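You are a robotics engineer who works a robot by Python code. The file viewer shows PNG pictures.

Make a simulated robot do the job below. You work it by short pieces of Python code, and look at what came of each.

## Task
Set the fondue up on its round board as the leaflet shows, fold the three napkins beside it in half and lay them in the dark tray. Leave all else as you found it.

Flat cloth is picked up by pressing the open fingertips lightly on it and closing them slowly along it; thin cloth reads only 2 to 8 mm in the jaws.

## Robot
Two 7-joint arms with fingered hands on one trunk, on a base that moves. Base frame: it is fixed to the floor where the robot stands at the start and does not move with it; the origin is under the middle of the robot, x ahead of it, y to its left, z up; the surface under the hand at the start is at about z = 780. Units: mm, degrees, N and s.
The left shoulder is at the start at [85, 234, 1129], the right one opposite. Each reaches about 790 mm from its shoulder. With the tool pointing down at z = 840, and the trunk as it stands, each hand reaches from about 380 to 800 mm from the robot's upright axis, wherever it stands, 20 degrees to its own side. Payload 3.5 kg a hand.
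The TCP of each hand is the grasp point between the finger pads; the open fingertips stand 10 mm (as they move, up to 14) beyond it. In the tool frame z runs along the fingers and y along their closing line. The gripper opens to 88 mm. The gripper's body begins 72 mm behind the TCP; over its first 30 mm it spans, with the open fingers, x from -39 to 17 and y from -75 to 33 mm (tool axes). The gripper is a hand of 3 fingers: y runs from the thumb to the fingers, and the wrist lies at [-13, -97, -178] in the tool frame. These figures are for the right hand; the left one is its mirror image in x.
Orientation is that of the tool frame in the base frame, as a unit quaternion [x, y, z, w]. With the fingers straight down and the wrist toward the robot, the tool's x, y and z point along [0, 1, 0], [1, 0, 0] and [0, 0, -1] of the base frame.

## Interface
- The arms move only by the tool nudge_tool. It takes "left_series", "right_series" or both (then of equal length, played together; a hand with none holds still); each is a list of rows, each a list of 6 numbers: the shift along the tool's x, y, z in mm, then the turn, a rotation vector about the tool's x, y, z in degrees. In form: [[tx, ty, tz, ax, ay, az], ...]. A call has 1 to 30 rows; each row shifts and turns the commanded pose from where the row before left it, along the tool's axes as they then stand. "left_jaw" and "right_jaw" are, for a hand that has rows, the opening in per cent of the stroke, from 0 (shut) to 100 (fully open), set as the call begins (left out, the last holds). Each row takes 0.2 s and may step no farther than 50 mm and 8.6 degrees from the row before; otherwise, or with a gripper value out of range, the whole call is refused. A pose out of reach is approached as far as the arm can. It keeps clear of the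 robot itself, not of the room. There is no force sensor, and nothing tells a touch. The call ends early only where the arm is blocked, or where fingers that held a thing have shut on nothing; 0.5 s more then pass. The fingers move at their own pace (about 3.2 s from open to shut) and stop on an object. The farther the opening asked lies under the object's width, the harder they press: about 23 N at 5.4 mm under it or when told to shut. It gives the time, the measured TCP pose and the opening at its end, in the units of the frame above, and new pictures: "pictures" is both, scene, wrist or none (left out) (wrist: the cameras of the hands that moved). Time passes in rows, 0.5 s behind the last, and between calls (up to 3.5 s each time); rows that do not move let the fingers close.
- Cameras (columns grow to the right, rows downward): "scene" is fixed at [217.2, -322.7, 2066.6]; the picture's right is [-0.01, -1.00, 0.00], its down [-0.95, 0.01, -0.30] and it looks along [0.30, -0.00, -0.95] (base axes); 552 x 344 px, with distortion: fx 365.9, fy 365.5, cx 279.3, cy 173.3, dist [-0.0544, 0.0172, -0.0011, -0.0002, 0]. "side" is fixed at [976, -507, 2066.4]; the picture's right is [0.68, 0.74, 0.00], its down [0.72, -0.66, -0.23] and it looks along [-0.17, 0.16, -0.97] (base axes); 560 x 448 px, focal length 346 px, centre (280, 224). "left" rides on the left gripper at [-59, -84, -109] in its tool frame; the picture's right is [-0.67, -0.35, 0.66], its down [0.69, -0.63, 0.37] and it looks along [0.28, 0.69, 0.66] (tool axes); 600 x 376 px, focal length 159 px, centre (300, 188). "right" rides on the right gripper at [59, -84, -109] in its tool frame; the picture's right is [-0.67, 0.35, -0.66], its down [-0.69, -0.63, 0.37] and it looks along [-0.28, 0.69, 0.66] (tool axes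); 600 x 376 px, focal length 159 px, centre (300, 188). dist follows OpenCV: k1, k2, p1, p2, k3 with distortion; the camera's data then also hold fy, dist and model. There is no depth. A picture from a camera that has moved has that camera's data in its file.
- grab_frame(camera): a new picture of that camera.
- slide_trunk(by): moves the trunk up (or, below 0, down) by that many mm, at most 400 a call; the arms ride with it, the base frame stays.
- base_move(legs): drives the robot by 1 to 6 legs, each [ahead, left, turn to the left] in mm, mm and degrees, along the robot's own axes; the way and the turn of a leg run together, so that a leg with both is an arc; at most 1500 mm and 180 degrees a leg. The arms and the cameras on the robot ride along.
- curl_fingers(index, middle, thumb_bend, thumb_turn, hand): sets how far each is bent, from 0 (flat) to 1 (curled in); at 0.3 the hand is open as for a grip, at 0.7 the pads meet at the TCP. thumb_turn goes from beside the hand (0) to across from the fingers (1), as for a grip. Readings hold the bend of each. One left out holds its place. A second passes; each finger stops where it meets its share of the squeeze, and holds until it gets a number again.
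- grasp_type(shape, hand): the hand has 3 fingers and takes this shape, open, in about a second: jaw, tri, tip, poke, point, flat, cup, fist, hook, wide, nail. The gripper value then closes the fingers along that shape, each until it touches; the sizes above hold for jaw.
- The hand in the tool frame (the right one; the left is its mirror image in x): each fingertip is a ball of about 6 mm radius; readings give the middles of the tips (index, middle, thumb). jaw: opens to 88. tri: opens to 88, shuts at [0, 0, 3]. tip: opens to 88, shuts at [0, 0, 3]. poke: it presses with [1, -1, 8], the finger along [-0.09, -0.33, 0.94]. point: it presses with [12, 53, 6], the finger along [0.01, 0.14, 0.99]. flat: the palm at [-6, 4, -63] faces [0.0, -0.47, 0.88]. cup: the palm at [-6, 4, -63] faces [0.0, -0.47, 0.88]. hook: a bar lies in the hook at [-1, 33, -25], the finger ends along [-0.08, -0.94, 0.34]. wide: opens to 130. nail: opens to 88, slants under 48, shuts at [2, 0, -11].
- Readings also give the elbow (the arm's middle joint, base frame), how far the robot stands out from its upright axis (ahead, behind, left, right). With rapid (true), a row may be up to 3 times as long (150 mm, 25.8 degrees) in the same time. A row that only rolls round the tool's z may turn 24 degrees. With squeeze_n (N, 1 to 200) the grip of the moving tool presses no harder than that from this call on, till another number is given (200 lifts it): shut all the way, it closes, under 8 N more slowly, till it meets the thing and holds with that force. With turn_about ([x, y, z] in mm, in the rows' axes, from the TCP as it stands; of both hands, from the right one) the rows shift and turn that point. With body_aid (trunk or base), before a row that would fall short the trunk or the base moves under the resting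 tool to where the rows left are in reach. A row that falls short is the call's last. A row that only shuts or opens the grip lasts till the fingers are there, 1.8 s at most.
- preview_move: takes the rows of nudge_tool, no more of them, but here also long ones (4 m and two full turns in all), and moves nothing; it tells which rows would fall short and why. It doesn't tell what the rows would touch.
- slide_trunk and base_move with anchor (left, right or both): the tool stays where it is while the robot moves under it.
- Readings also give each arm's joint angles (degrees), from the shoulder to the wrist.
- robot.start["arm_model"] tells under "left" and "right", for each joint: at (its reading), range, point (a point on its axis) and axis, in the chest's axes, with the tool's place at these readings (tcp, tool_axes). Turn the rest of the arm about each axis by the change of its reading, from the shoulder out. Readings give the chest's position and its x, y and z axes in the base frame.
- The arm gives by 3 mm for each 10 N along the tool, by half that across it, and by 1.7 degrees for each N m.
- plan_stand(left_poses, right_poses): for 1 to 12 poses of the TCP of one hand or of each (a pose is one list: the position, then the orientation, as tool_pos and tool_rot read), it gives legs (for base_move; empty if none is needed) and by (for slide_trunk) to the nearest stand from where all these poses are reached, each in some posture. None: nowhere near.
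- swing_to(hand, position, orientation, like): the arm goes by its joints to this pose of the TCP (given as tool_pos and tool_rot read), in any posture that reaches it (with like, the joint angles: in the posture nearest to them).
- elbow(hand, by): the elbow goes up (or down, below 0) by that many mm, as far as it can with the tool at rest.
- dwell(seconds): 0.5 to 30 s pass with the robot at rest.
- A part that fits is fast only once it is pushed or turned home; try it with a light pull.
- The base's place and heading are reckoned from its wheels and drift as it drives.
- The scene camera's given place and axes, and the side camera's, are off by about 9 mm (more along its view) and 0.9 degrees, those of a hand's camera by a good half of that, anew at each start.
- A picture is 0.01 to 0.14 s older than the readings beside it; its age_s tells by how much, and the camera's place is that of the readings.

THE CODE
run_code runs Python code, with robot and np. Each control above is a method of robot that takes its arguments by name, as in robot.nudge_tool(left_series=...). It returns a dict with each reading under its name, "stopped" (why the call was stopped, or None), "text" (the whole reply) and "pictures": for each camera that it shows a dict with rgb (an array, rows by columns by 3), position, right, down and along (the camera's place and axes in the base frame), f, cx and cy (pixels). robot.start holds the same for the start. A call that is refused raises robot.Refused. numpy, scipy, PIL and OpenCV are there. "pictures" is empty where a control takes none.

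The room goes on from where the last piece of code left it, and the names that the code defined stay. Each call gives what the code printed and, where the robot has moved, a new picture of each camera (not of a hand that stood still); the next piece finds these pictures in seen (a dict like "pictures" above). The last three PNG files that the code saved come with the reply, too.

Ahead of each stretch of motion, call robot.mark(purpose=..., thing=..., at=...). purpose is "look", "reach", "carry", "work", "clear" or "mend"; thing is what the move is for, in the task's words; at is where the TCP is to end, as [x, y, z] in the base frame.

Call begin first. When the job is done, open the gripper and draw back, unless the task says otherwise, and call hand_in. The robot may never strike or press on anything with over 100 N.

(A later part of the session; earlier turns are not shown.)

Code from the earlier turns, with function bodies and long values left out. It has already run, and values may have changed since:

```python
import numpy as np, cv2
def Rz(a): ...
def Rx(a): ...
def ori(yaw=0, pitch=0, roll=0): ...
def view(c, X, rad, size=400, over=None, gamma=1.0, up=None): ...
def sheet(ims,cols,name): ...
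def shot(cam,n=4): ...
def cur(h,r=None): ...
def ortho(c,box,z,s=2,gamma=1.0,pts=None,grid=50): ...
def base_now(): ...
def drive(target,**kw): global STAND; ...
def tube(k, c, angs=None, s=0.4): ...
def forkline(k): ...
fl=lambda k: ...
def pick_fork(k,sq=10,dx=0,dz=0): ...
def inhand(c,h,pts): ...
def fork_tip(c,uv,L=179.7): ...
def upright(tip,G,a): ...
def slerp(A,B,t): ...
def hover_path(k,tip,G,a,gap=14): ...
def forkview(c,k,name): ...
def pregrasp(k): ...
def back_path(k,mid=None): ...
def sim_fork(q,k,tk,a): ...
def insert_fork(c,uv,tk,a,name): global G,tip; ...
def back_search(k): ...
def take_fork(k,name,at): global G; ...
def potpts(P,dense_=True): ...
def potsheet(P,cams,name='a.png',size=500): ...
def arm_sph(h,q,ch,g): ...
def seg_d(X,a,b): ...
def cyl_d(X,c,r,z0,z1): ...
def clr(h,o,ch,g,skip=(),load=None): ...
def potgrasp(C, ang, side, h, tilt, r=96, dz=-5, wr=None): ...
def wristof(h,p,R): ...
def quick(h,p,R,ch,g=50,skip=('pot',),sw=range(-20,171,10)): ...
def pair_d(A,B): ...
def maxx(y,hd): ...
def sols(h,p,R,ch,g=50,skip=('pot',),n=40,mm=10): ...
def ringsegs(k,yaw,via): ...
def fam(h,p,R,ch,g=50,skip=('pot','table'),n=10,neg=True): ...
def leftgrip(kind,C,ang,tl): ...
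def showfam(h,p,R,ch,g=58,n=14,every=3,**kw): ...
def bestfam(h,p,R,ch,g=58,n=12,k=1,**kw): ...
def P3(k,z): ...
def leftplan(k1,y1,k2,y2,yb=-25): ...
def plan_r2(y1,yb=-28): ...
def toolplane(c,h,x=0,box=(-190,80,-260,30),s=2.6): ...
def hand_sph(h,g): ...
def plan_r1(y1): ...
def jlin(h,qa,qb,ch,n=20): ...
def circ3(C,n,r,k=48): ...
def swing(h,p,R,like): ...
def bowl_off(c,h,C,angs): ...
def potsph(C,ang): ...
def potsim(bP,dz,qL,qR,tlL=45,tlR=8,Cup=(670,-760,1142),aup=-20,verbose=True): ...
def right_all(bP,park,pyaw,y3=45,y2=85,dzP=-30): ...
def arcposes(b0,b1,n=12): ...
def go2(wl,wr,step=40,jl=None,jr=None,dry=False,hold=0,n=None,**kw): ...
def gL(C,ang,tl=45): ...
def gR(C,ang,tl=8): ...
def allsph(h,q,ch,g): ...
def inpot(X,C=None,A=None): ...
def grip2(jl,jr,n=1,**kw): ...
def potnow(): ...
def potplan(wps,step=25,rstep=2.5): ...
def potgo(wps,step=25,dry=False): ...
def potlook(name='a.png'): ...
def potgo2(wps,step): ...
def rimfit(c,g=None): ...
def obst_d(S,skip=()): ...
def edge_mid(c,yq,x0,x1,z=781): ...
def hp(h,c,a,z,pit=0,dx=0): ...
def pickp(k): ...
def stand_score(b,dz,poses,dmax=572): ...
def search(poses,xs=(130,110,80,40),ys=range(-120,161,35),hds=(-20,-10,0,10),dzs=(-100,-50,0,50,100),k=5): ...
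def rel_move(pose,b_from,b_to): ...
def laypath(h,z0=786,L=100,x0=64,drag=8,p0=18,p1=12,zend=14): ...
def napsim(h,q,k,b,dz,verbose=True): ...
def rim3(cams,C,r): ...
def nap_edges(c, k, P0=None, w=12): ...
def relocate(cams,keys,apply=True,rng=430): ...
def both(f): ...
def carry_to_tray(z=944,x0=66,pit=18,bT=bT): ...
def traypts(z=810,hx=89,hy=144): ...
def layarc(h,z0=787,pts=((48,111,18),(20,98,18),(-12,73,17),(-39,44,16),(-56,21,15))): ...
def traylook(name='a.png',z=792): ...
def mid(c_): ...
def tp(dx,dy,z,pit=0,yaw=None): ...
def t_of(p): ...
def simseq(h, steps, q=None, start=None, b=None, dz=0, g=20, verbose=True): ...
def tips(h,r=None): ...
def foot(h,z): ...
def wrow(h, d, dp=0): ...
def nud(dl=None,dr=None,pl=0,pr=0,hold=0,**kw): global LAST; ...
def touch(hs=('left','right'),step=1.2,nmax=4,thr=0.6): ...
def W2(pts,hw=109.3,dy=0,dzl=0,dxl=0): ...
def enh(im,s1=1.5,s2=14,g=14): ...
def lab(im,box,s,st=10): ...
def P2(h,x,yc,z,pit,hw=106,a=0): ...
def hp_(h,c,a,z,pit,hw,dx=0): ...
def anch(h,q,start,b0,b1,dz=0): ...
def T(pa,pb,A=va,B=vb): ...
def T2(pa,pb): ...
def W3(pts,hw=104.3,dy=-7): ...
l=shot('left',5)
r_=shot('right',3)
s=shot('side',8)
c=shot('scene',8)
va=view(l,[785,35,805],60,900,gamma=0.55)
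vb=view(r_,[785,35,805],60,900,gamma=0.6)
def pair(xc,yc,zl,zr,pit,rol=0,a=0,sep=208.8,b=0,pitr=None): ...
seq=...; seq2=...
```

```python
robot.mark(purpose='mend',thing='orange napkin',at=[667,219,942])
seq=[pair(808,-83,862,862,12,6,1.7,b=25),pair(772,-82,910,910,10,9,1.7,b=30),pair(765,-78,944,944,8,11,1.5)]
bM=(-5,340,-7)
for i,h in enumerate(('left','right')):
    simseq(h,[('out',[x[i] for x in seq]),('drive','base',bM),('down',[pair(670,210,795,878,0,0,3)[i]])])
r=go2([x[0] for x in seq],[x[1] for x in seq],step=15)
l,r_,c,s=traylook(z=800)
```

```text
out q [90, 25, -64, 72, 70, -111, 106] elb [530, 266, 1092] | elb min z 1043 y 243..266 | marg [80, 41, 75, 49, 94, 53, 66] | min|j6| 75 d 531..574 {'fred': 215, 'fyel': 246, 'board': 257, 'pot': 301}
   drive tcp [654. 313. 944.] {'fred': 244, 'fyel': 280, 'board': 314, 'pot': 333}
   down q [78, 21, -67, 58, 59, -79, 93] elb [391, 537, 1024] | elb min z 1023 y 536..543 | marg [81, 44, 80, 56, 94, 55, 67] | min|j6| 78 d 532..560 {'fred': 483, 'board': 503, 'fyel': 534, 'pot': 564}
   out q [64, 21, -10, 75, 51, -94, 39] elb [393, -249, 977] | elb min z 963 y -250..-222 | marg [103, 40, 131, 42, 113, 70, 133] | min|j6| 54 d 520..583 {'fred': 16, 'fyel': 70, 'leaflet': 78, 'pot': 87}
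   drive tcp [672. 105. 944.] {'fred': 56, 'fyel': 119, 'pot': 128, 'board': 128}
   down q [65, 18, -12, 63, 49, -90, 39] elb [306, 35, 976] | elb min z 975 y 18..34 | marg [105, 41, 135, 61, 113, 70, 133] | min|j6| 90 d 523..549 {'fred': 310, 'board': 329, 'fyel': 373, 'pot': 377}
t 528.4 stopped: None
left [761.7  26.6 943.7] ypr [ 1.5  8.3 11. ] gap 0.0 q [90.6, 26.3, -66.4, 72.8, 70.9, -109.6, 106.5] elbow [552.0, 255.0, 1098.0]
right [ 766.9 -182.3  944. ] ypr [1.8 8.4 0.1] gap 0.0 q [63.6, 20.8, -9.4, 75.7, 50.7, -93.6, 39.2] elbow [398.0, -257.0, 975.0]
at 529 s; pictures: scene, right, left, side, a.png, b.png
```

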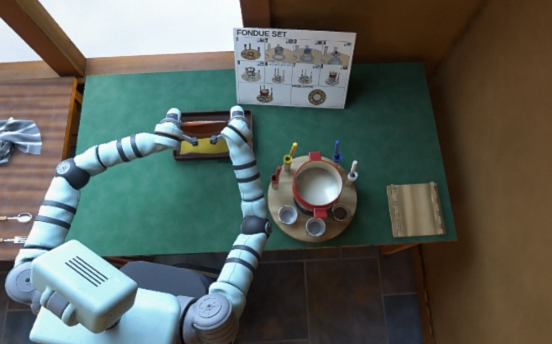

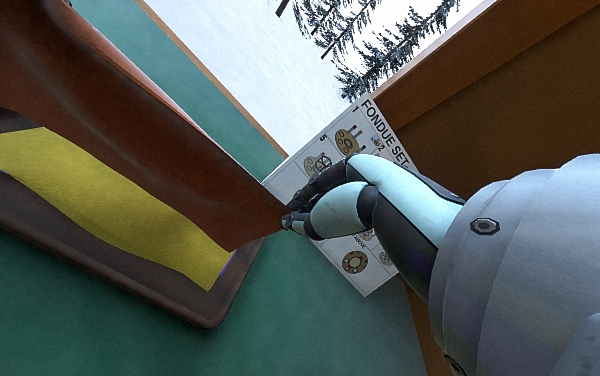

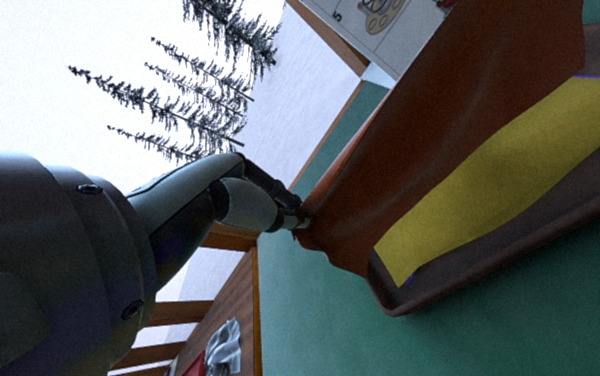

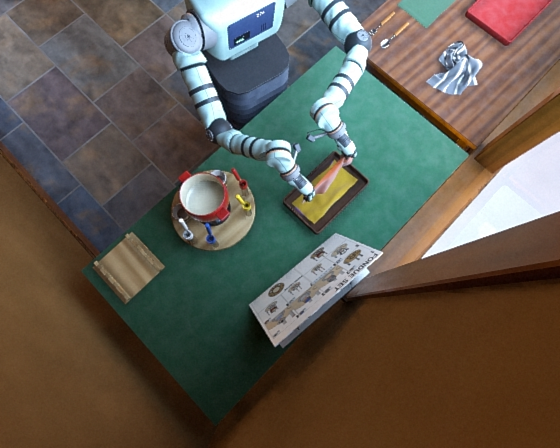

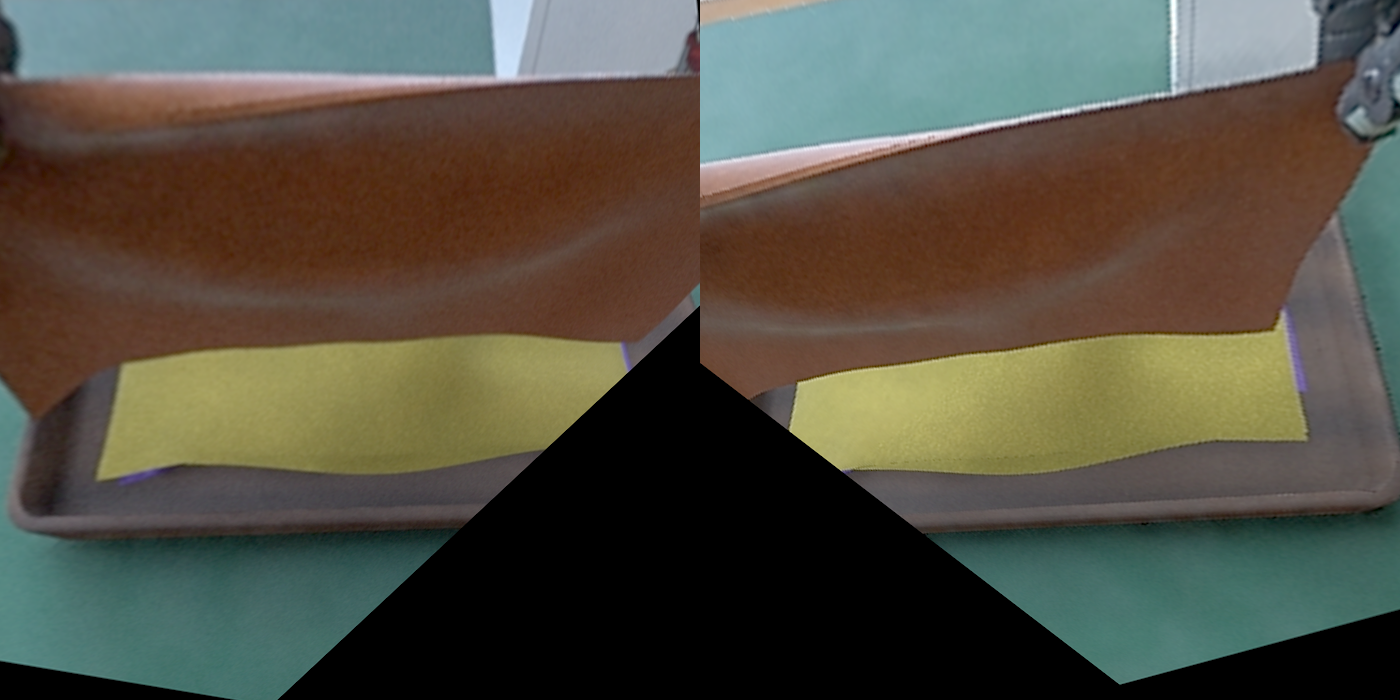

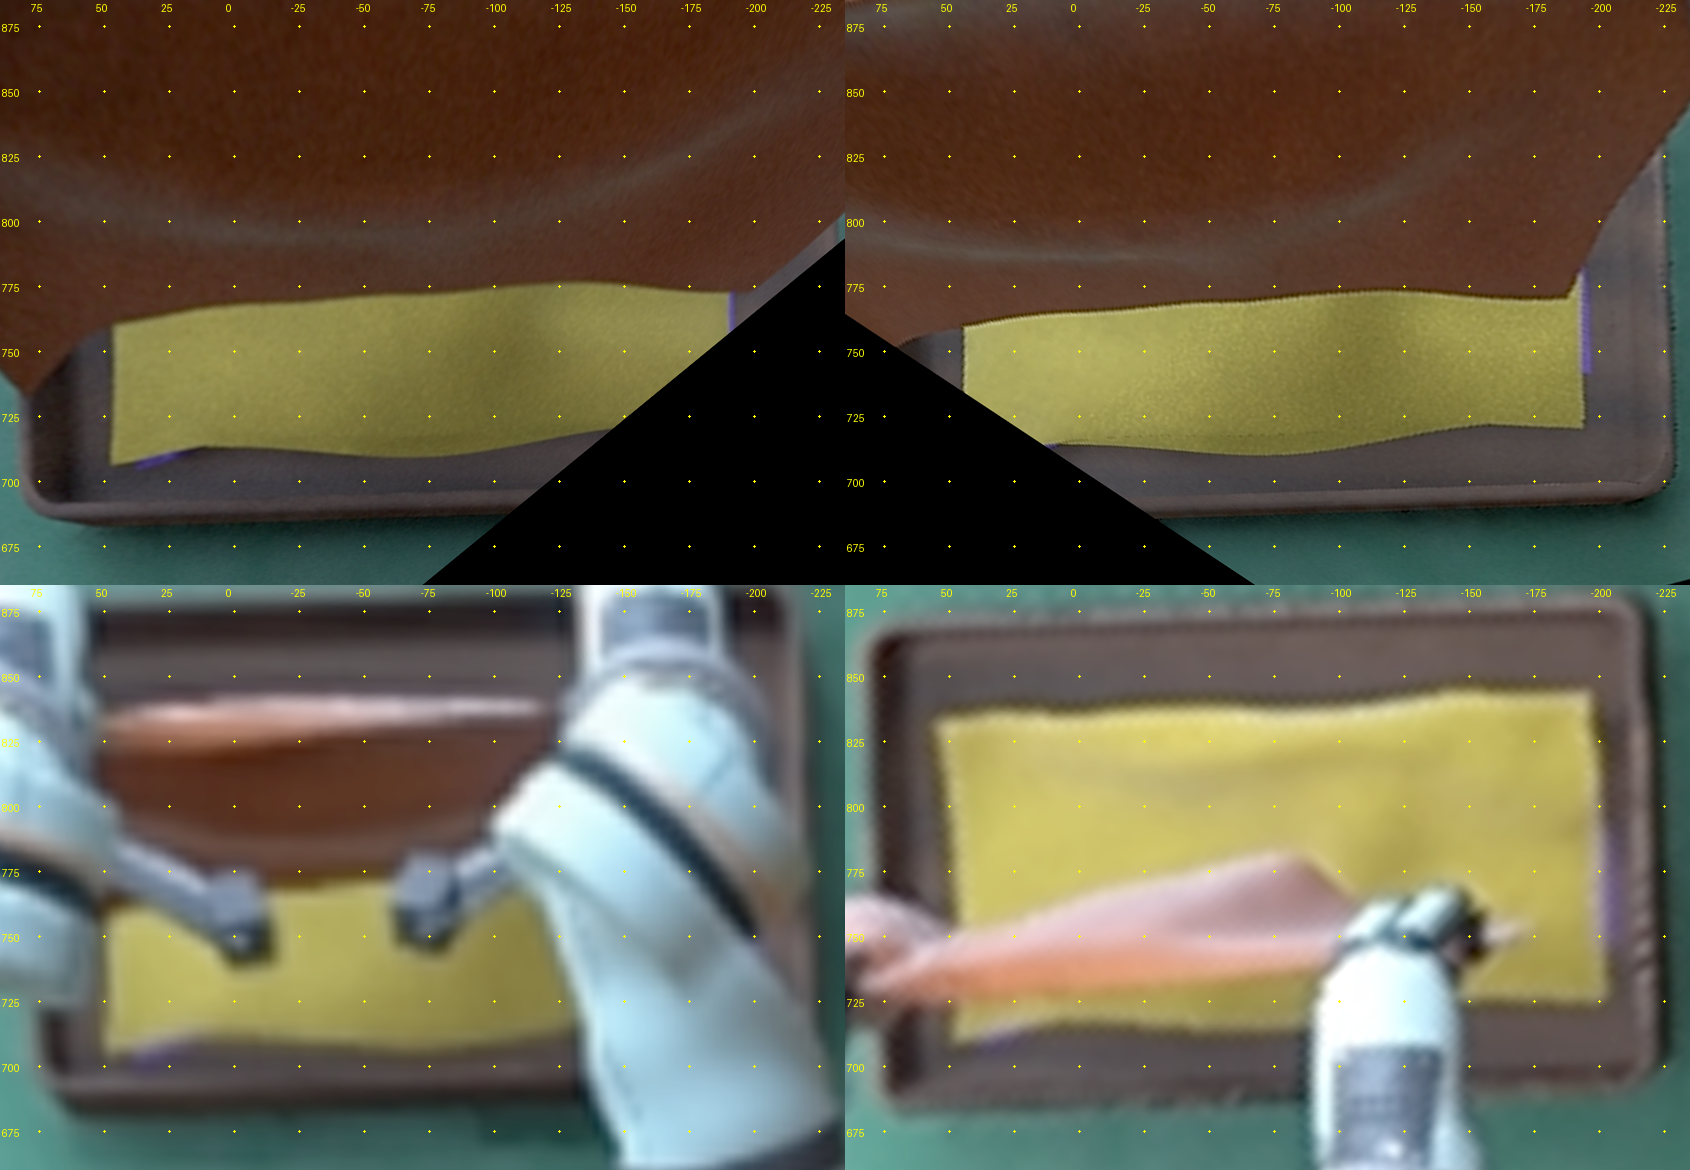

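```python
r=drive(bM)
SEP=208.8
print(base_now())
seq=[pair(655,245,905,915,3,8,3,b=20),pair(672,245,884,900,2,7,3)]
r=go2([x[0] for x in seq],[x[1] for x in seq],step=12)
def look2(box=(520,820,70,420),rad=170):
    l=shot('left',2); r_=shot('right',2); c=shot('scene',4); s=shot('side',6)
    m=(cur('left')[0]+cur('right')[0])/2; m[2]=(m[2]+780)/2
    sheet([view(l,m+[0,40,0],rad,700,gamma=0.65)[0],view(r_,m,rad,700,gamma=0.75)[0]],2,'a.png')
    sheet([ortho(k,box,781,2.3,0.85,grid=25) for k in (l,r_,c,s)],2,'b.png')
    return l,r_,c,s
l,r_,c,s=look2()
```

```text
t 531.4 stopped: None
left [647.5 322.9 944.7] ypr [ 5.2  8.3 11. ] gap 0.0 q [90.6, 26.3, -66.4, 72.9, 71.0, -109.9, 106.6] elbow [434.0, 540.0, 1098.0]
right [666.3 114.9 944.7] ypr [ 5.4  8.4 -0. ] gap 0.0 q [63.6, 20.8, -9.4, 75.7, 50.7, -93.7, 39.3] elbow [312.0, 19.0, 975.0]
base [13.4, 349.6, -8.5] [-12.4 345.3  -6.5]
[-12.43553883 345.33531629  -6.52222604]
t 533.7 stopped: None
left [666.7 348.2 883.6] ypr [3.1 2.1 6.9] gap 0.0 q [84.3, 28.5, -65.1, 68.0, 67.2, -94.5, 94.6] elbow [430.0, 562.0, 1069.0]
right [677.7 140.8 899.5] ypr [ 3.1  2.  -0.1] gap 0.0 q [67.0, 16.4, -12.8, 63.8, 46.7, -90.8, 41.0] elbow [324.0, 46.0, 984.0]
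at 534 s; pictures: scene, right, left, side, a.png, b.png
```

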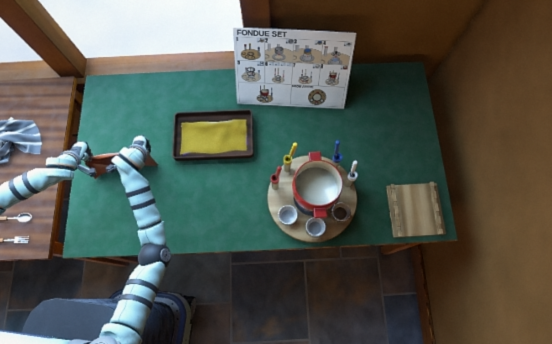

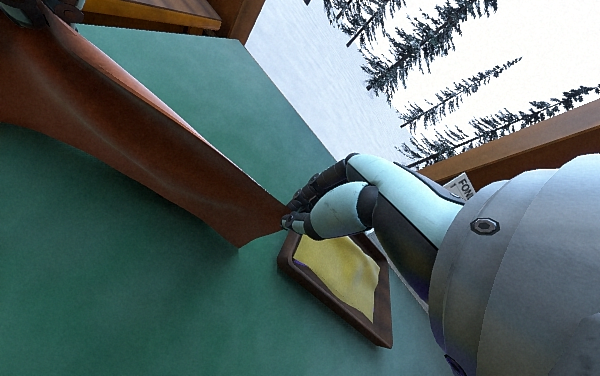

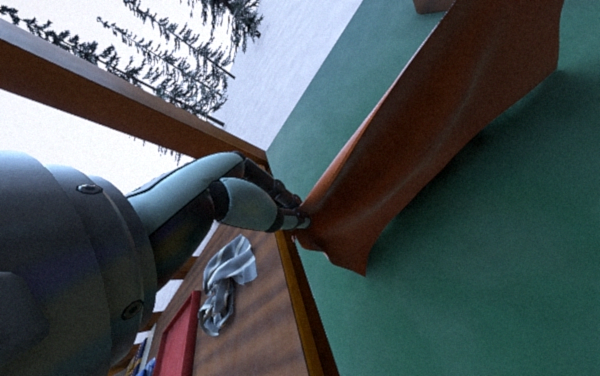

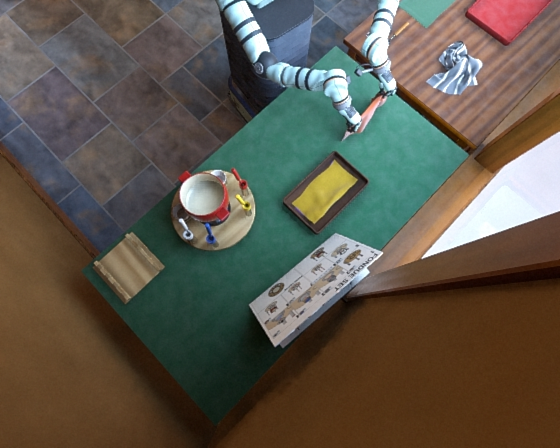

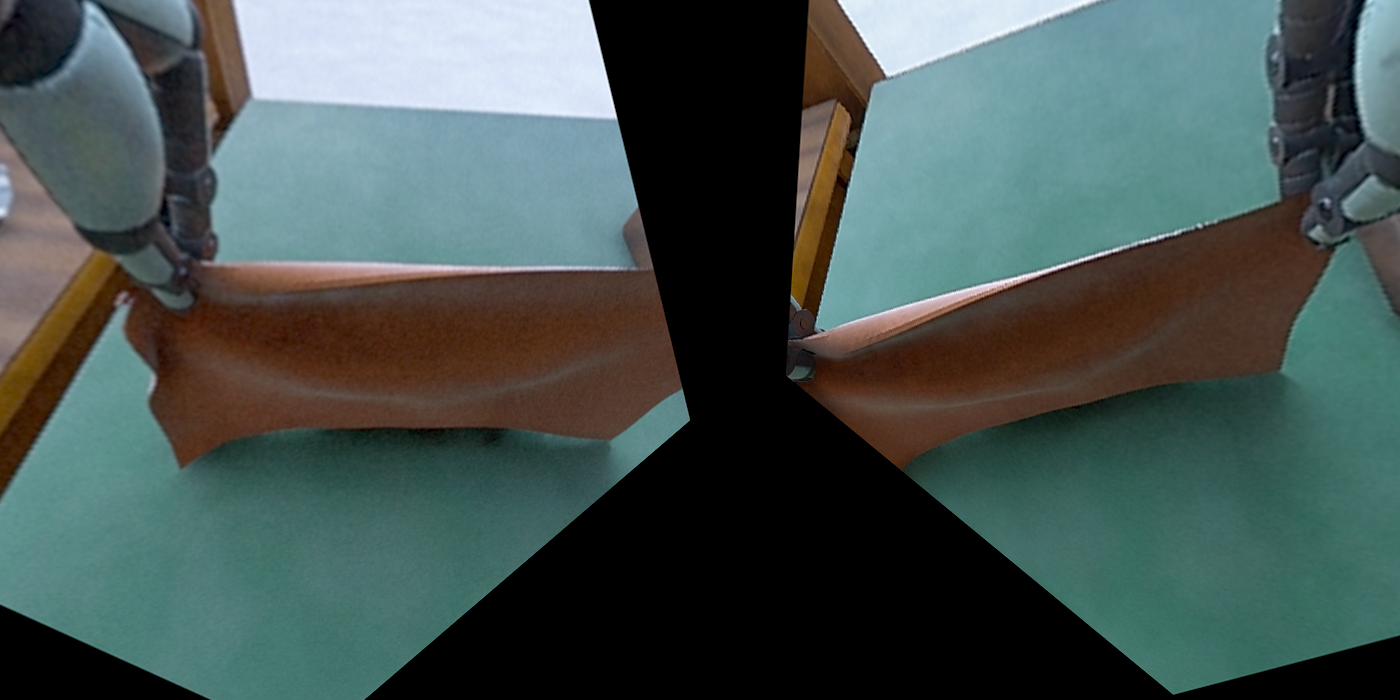

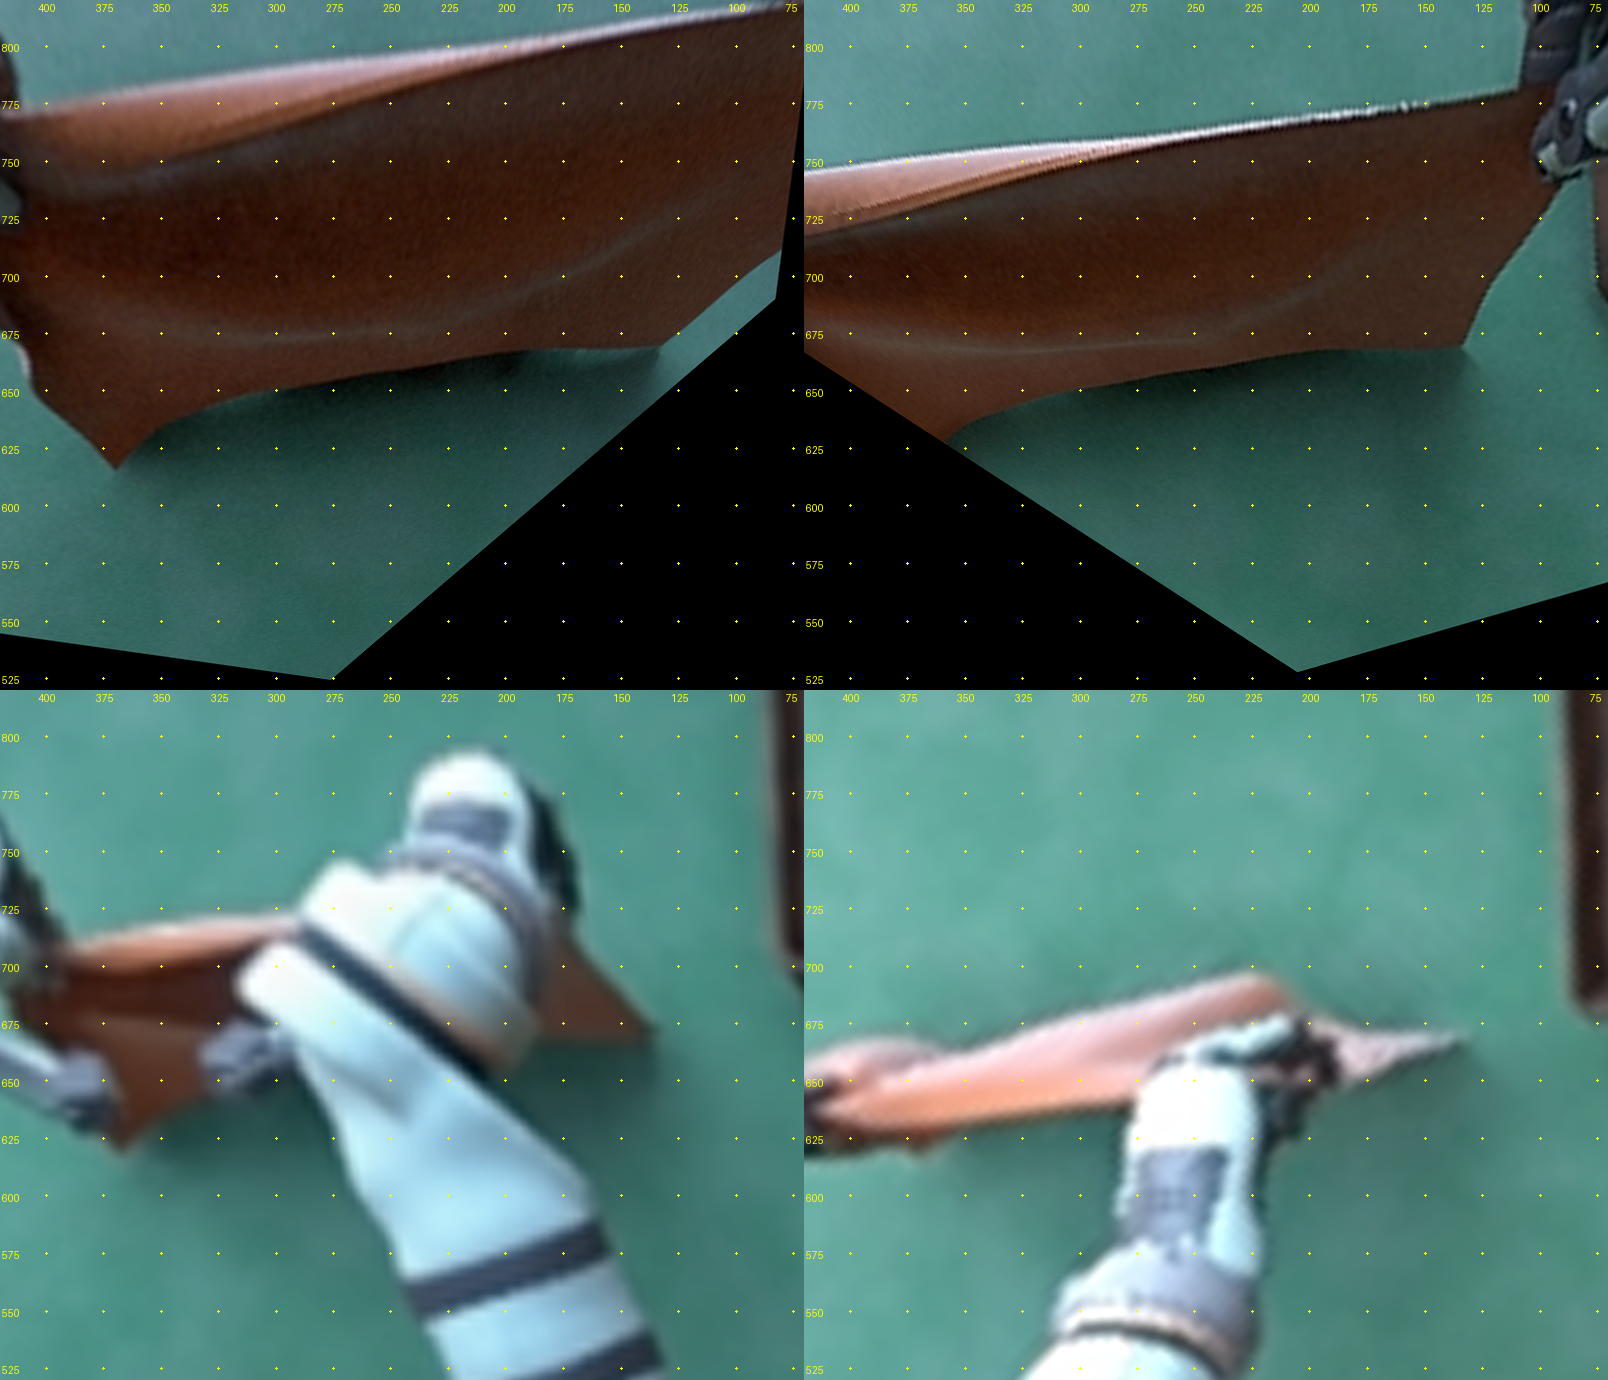

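```python
seq=[pair(669,243,876,899,2,6,3,b=6),pair(648,232,857,896,1,3,3)]
r=go2([x[0] for x in seq],[x[1] for x in seq],step=7)
l,r_,c,s=look2()
```

```text
t 536.5 stopped: None
left [643.  334.1 857.8] ypr [2.8 0.9 3.3] gap 0.0 q [80.7, 28.7, -65.2, 73.0, 65.6, -93.4, 99.0] elbow [426.0, 570.0, 1051.0]
right [653.2 129.2 895.8] ypr [2.6 0.9 0.1] gap 0.0 q [62.4, 17.4, -11.2, 72.1, 49.0, -97.3, 44.0] elbow [310.0, 35.0, 964.0]
at 537 s; pictures: scene, right, left, side, a.png, b.png
```

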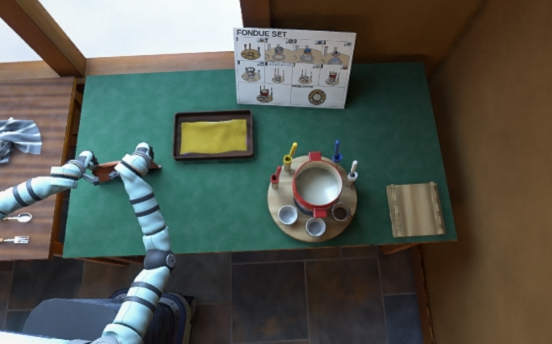

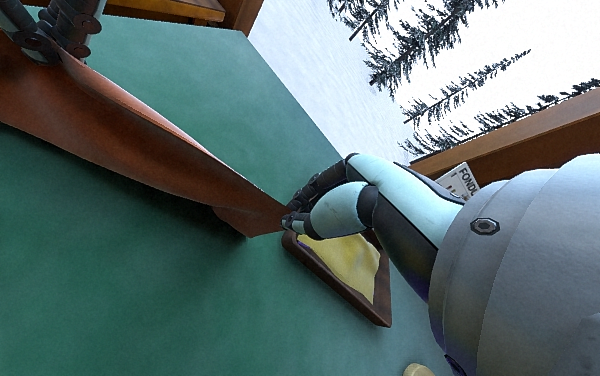

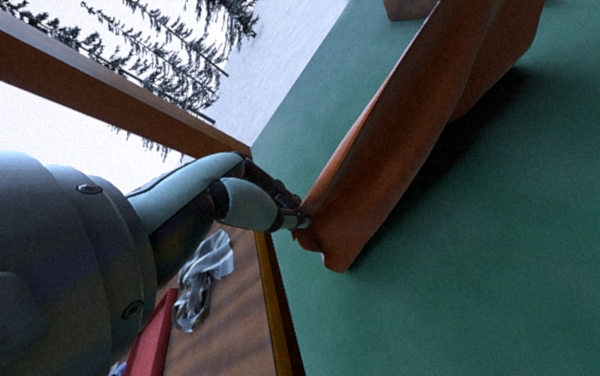

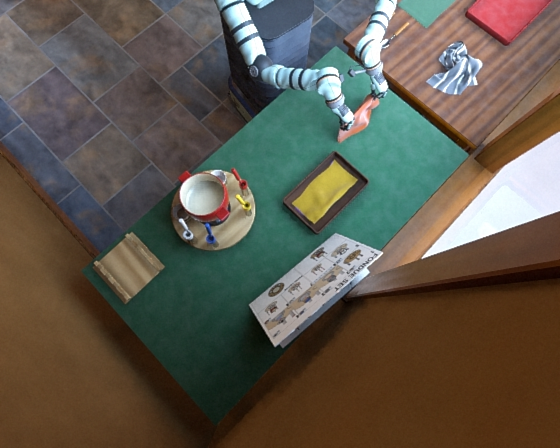

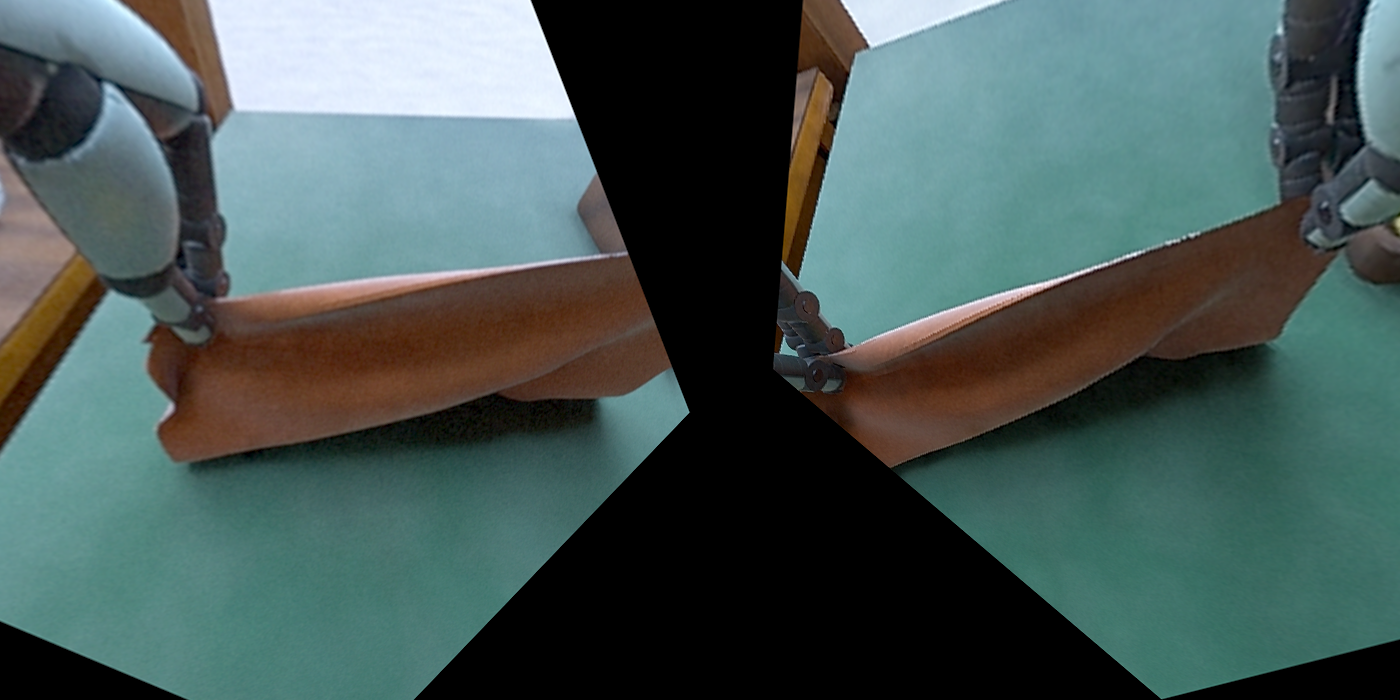

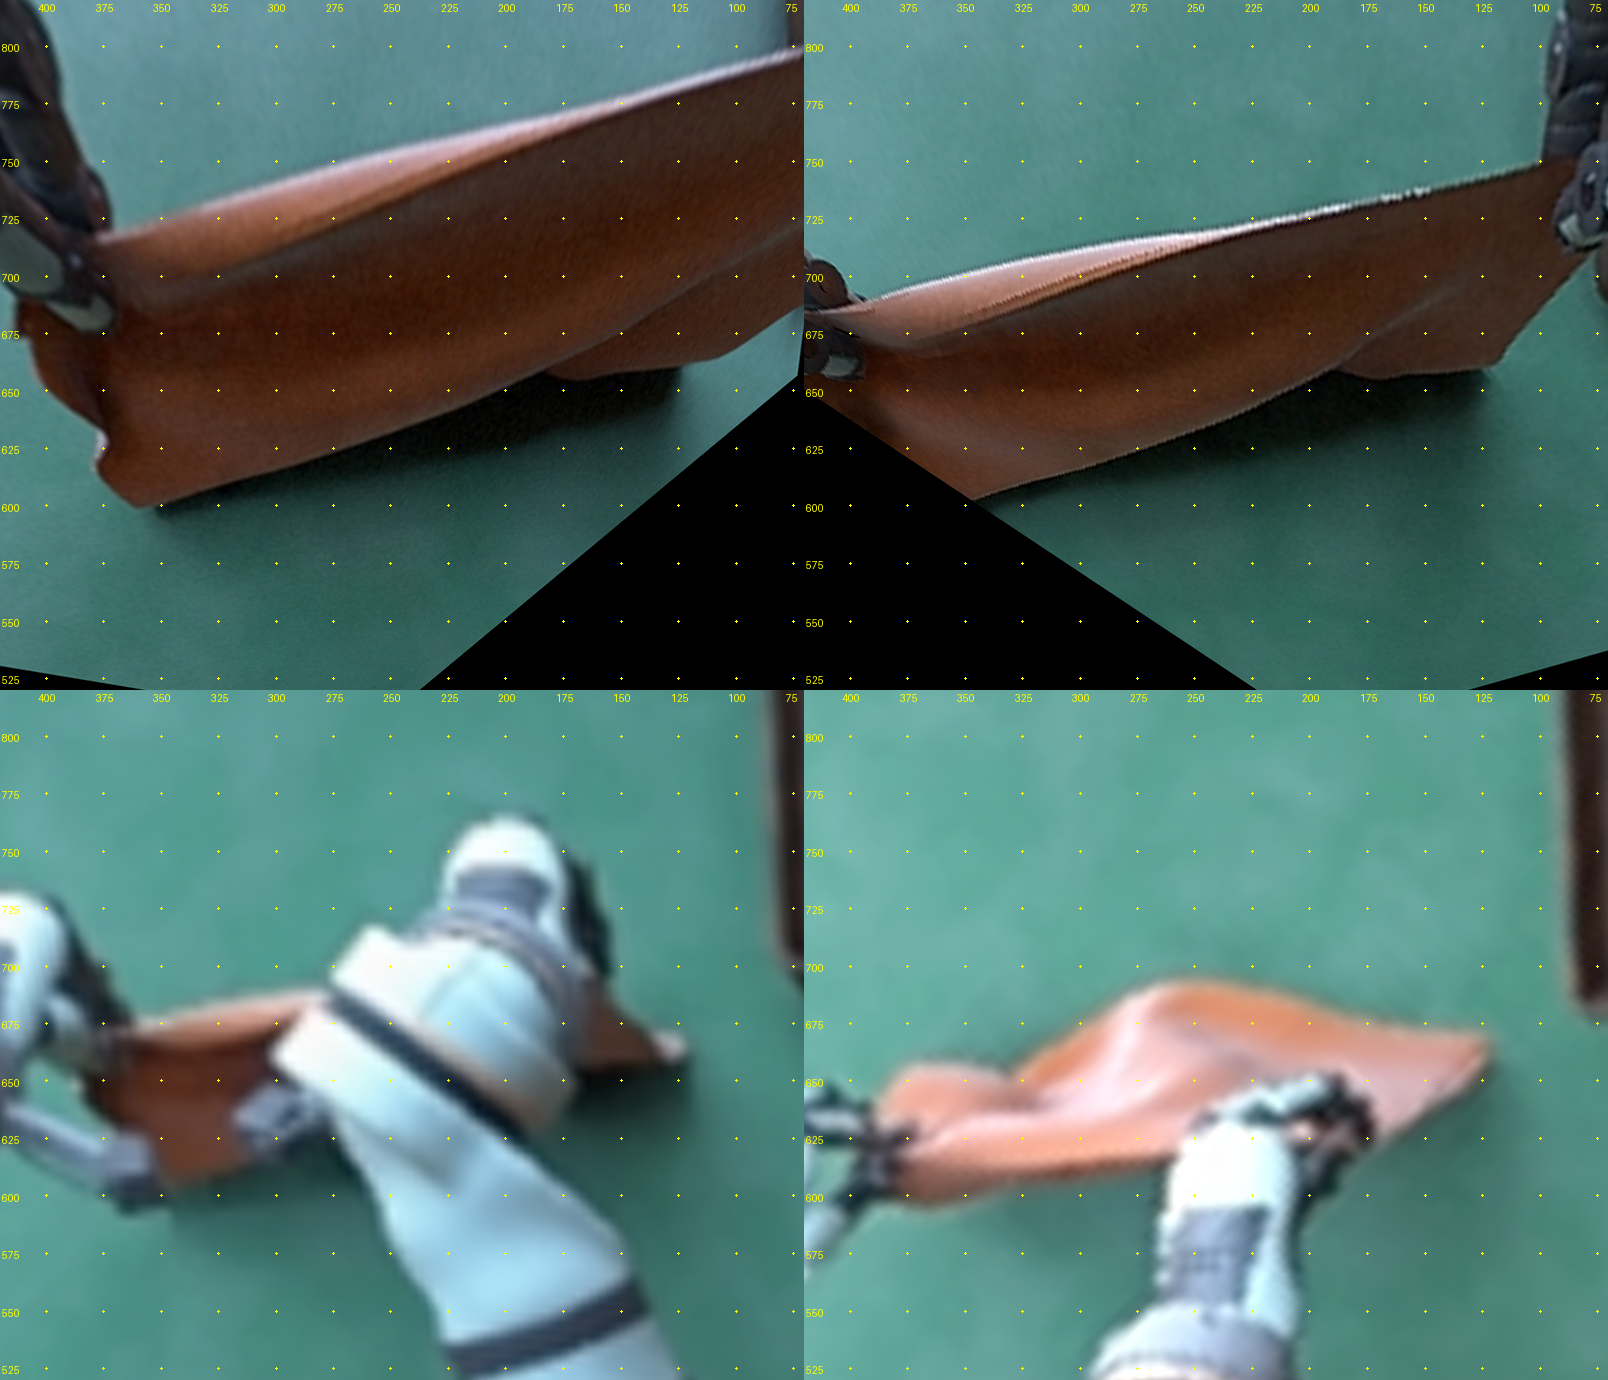

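```python
seq=[pair(612,230,832,848,1,2,2,b=15),pair(578,228,806,806,0,0,1)]
r=go2([x[0] for x in seq],[x[1] for x in seq],step=10)
l,r_,c,s=look2(box=(500,740,70,400))
```

```text
t 539.9 stopped: None
left [576.1 332.6 805.7] ypr [ 1.3 -0.1 -0.2] gap 0.0 q [72.7, 32.6, -68.5, 88.8, 61.0, -94.3, 110.4] elbow [413.0, 604.0, 1016.0]
right [579.3 124.5 806.4] ypr [ 1.3 -0.   0.2] gap 0.0 q [43.7, 17.5, -13.9, 88.9, 43.9, -95.6, 47.4] elbow [238.0, 20.0, 889.0]
at 540 s; pictures: scene, right, left, side, a.png, b.png
```

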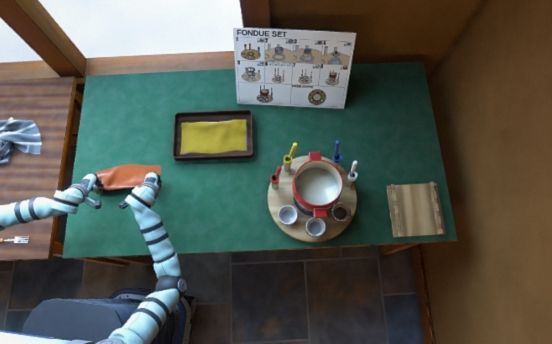

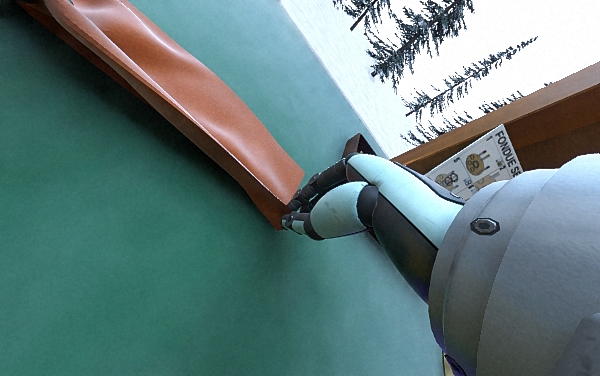

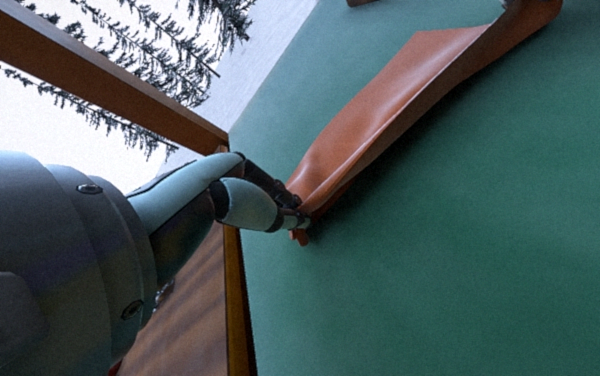

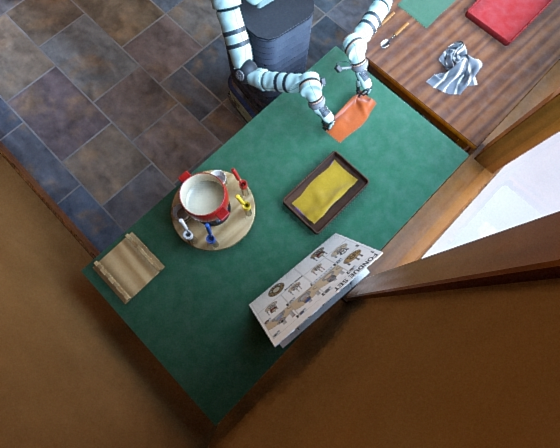

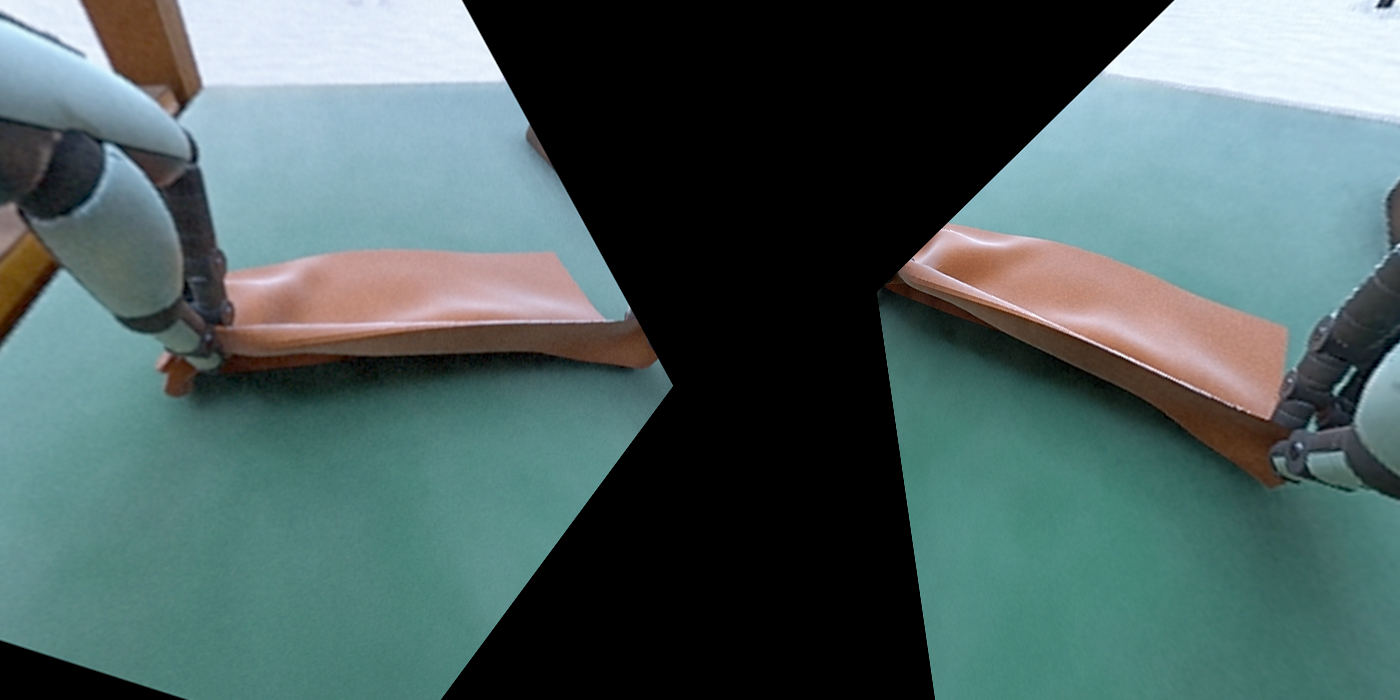

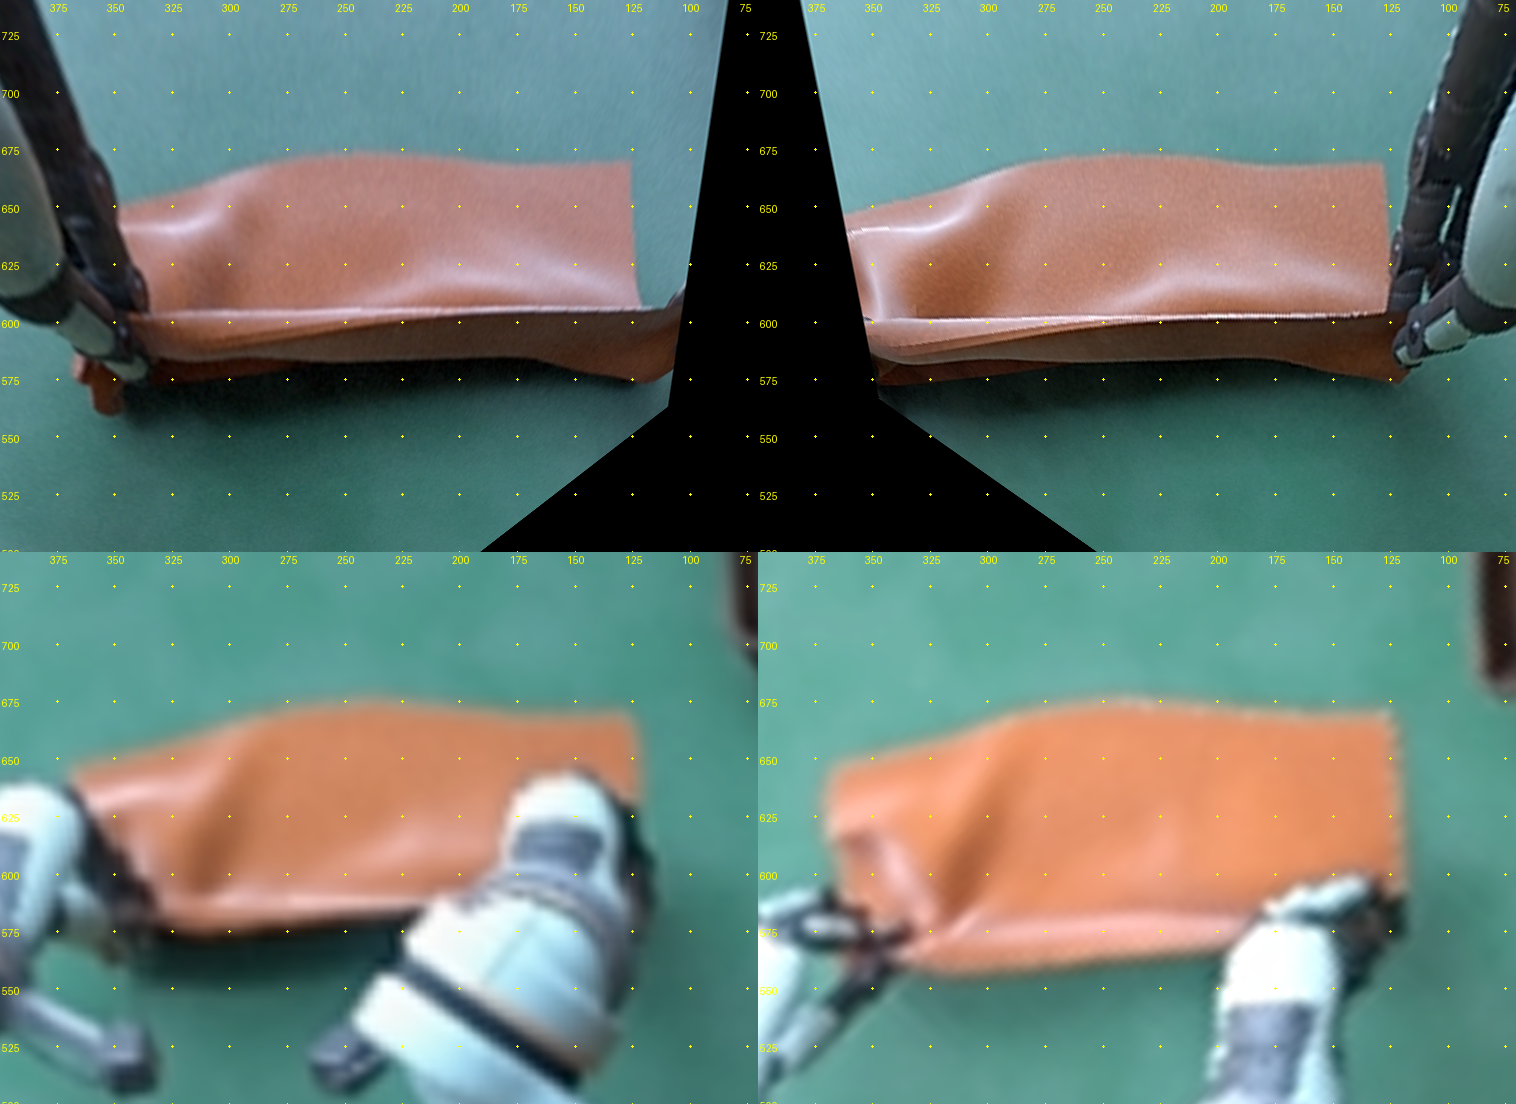

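```python
seq=[pair(559,228,806,806,0,0,3)]
r=go2([x[0] for x in seq],[x[1] for x in seq],step=6)
l,r_,c,s=look2(box=(500,740,70,400))
sheet([view(s,[600,335,790],80,800,gamma=0.9)[0],view(c,[600,335,790],80,800,gamma=0.9)[0],view(l,[590,335,790],80,800,gamma=0.6)[0],view(r_,[610,335,790],80,800,gamma=0.7)[0]],2,'c.png')
```

```text
t 541.5 stopped: None
left [553.6 331.9 805.2] ypr [ 2.9 -0.1 -0.2] gap 0.0 q [71.4, 32.8, -68.7, 93.8, 61.9, -100.0, 116.7] elbow [411.0, 607.0, 1011.0]
right [564.9 123.5 805.9] ypr [ 3.1 -0.   0. ] gap 0.0 q [41.4, 18.2, -13.8, 92.8, 45.5, -97.0, 46.5] elbow [226.0, 15.0, 883.0]
at 541 s; pictures: scene, right, left, side, a.png, b.png, c.png
```

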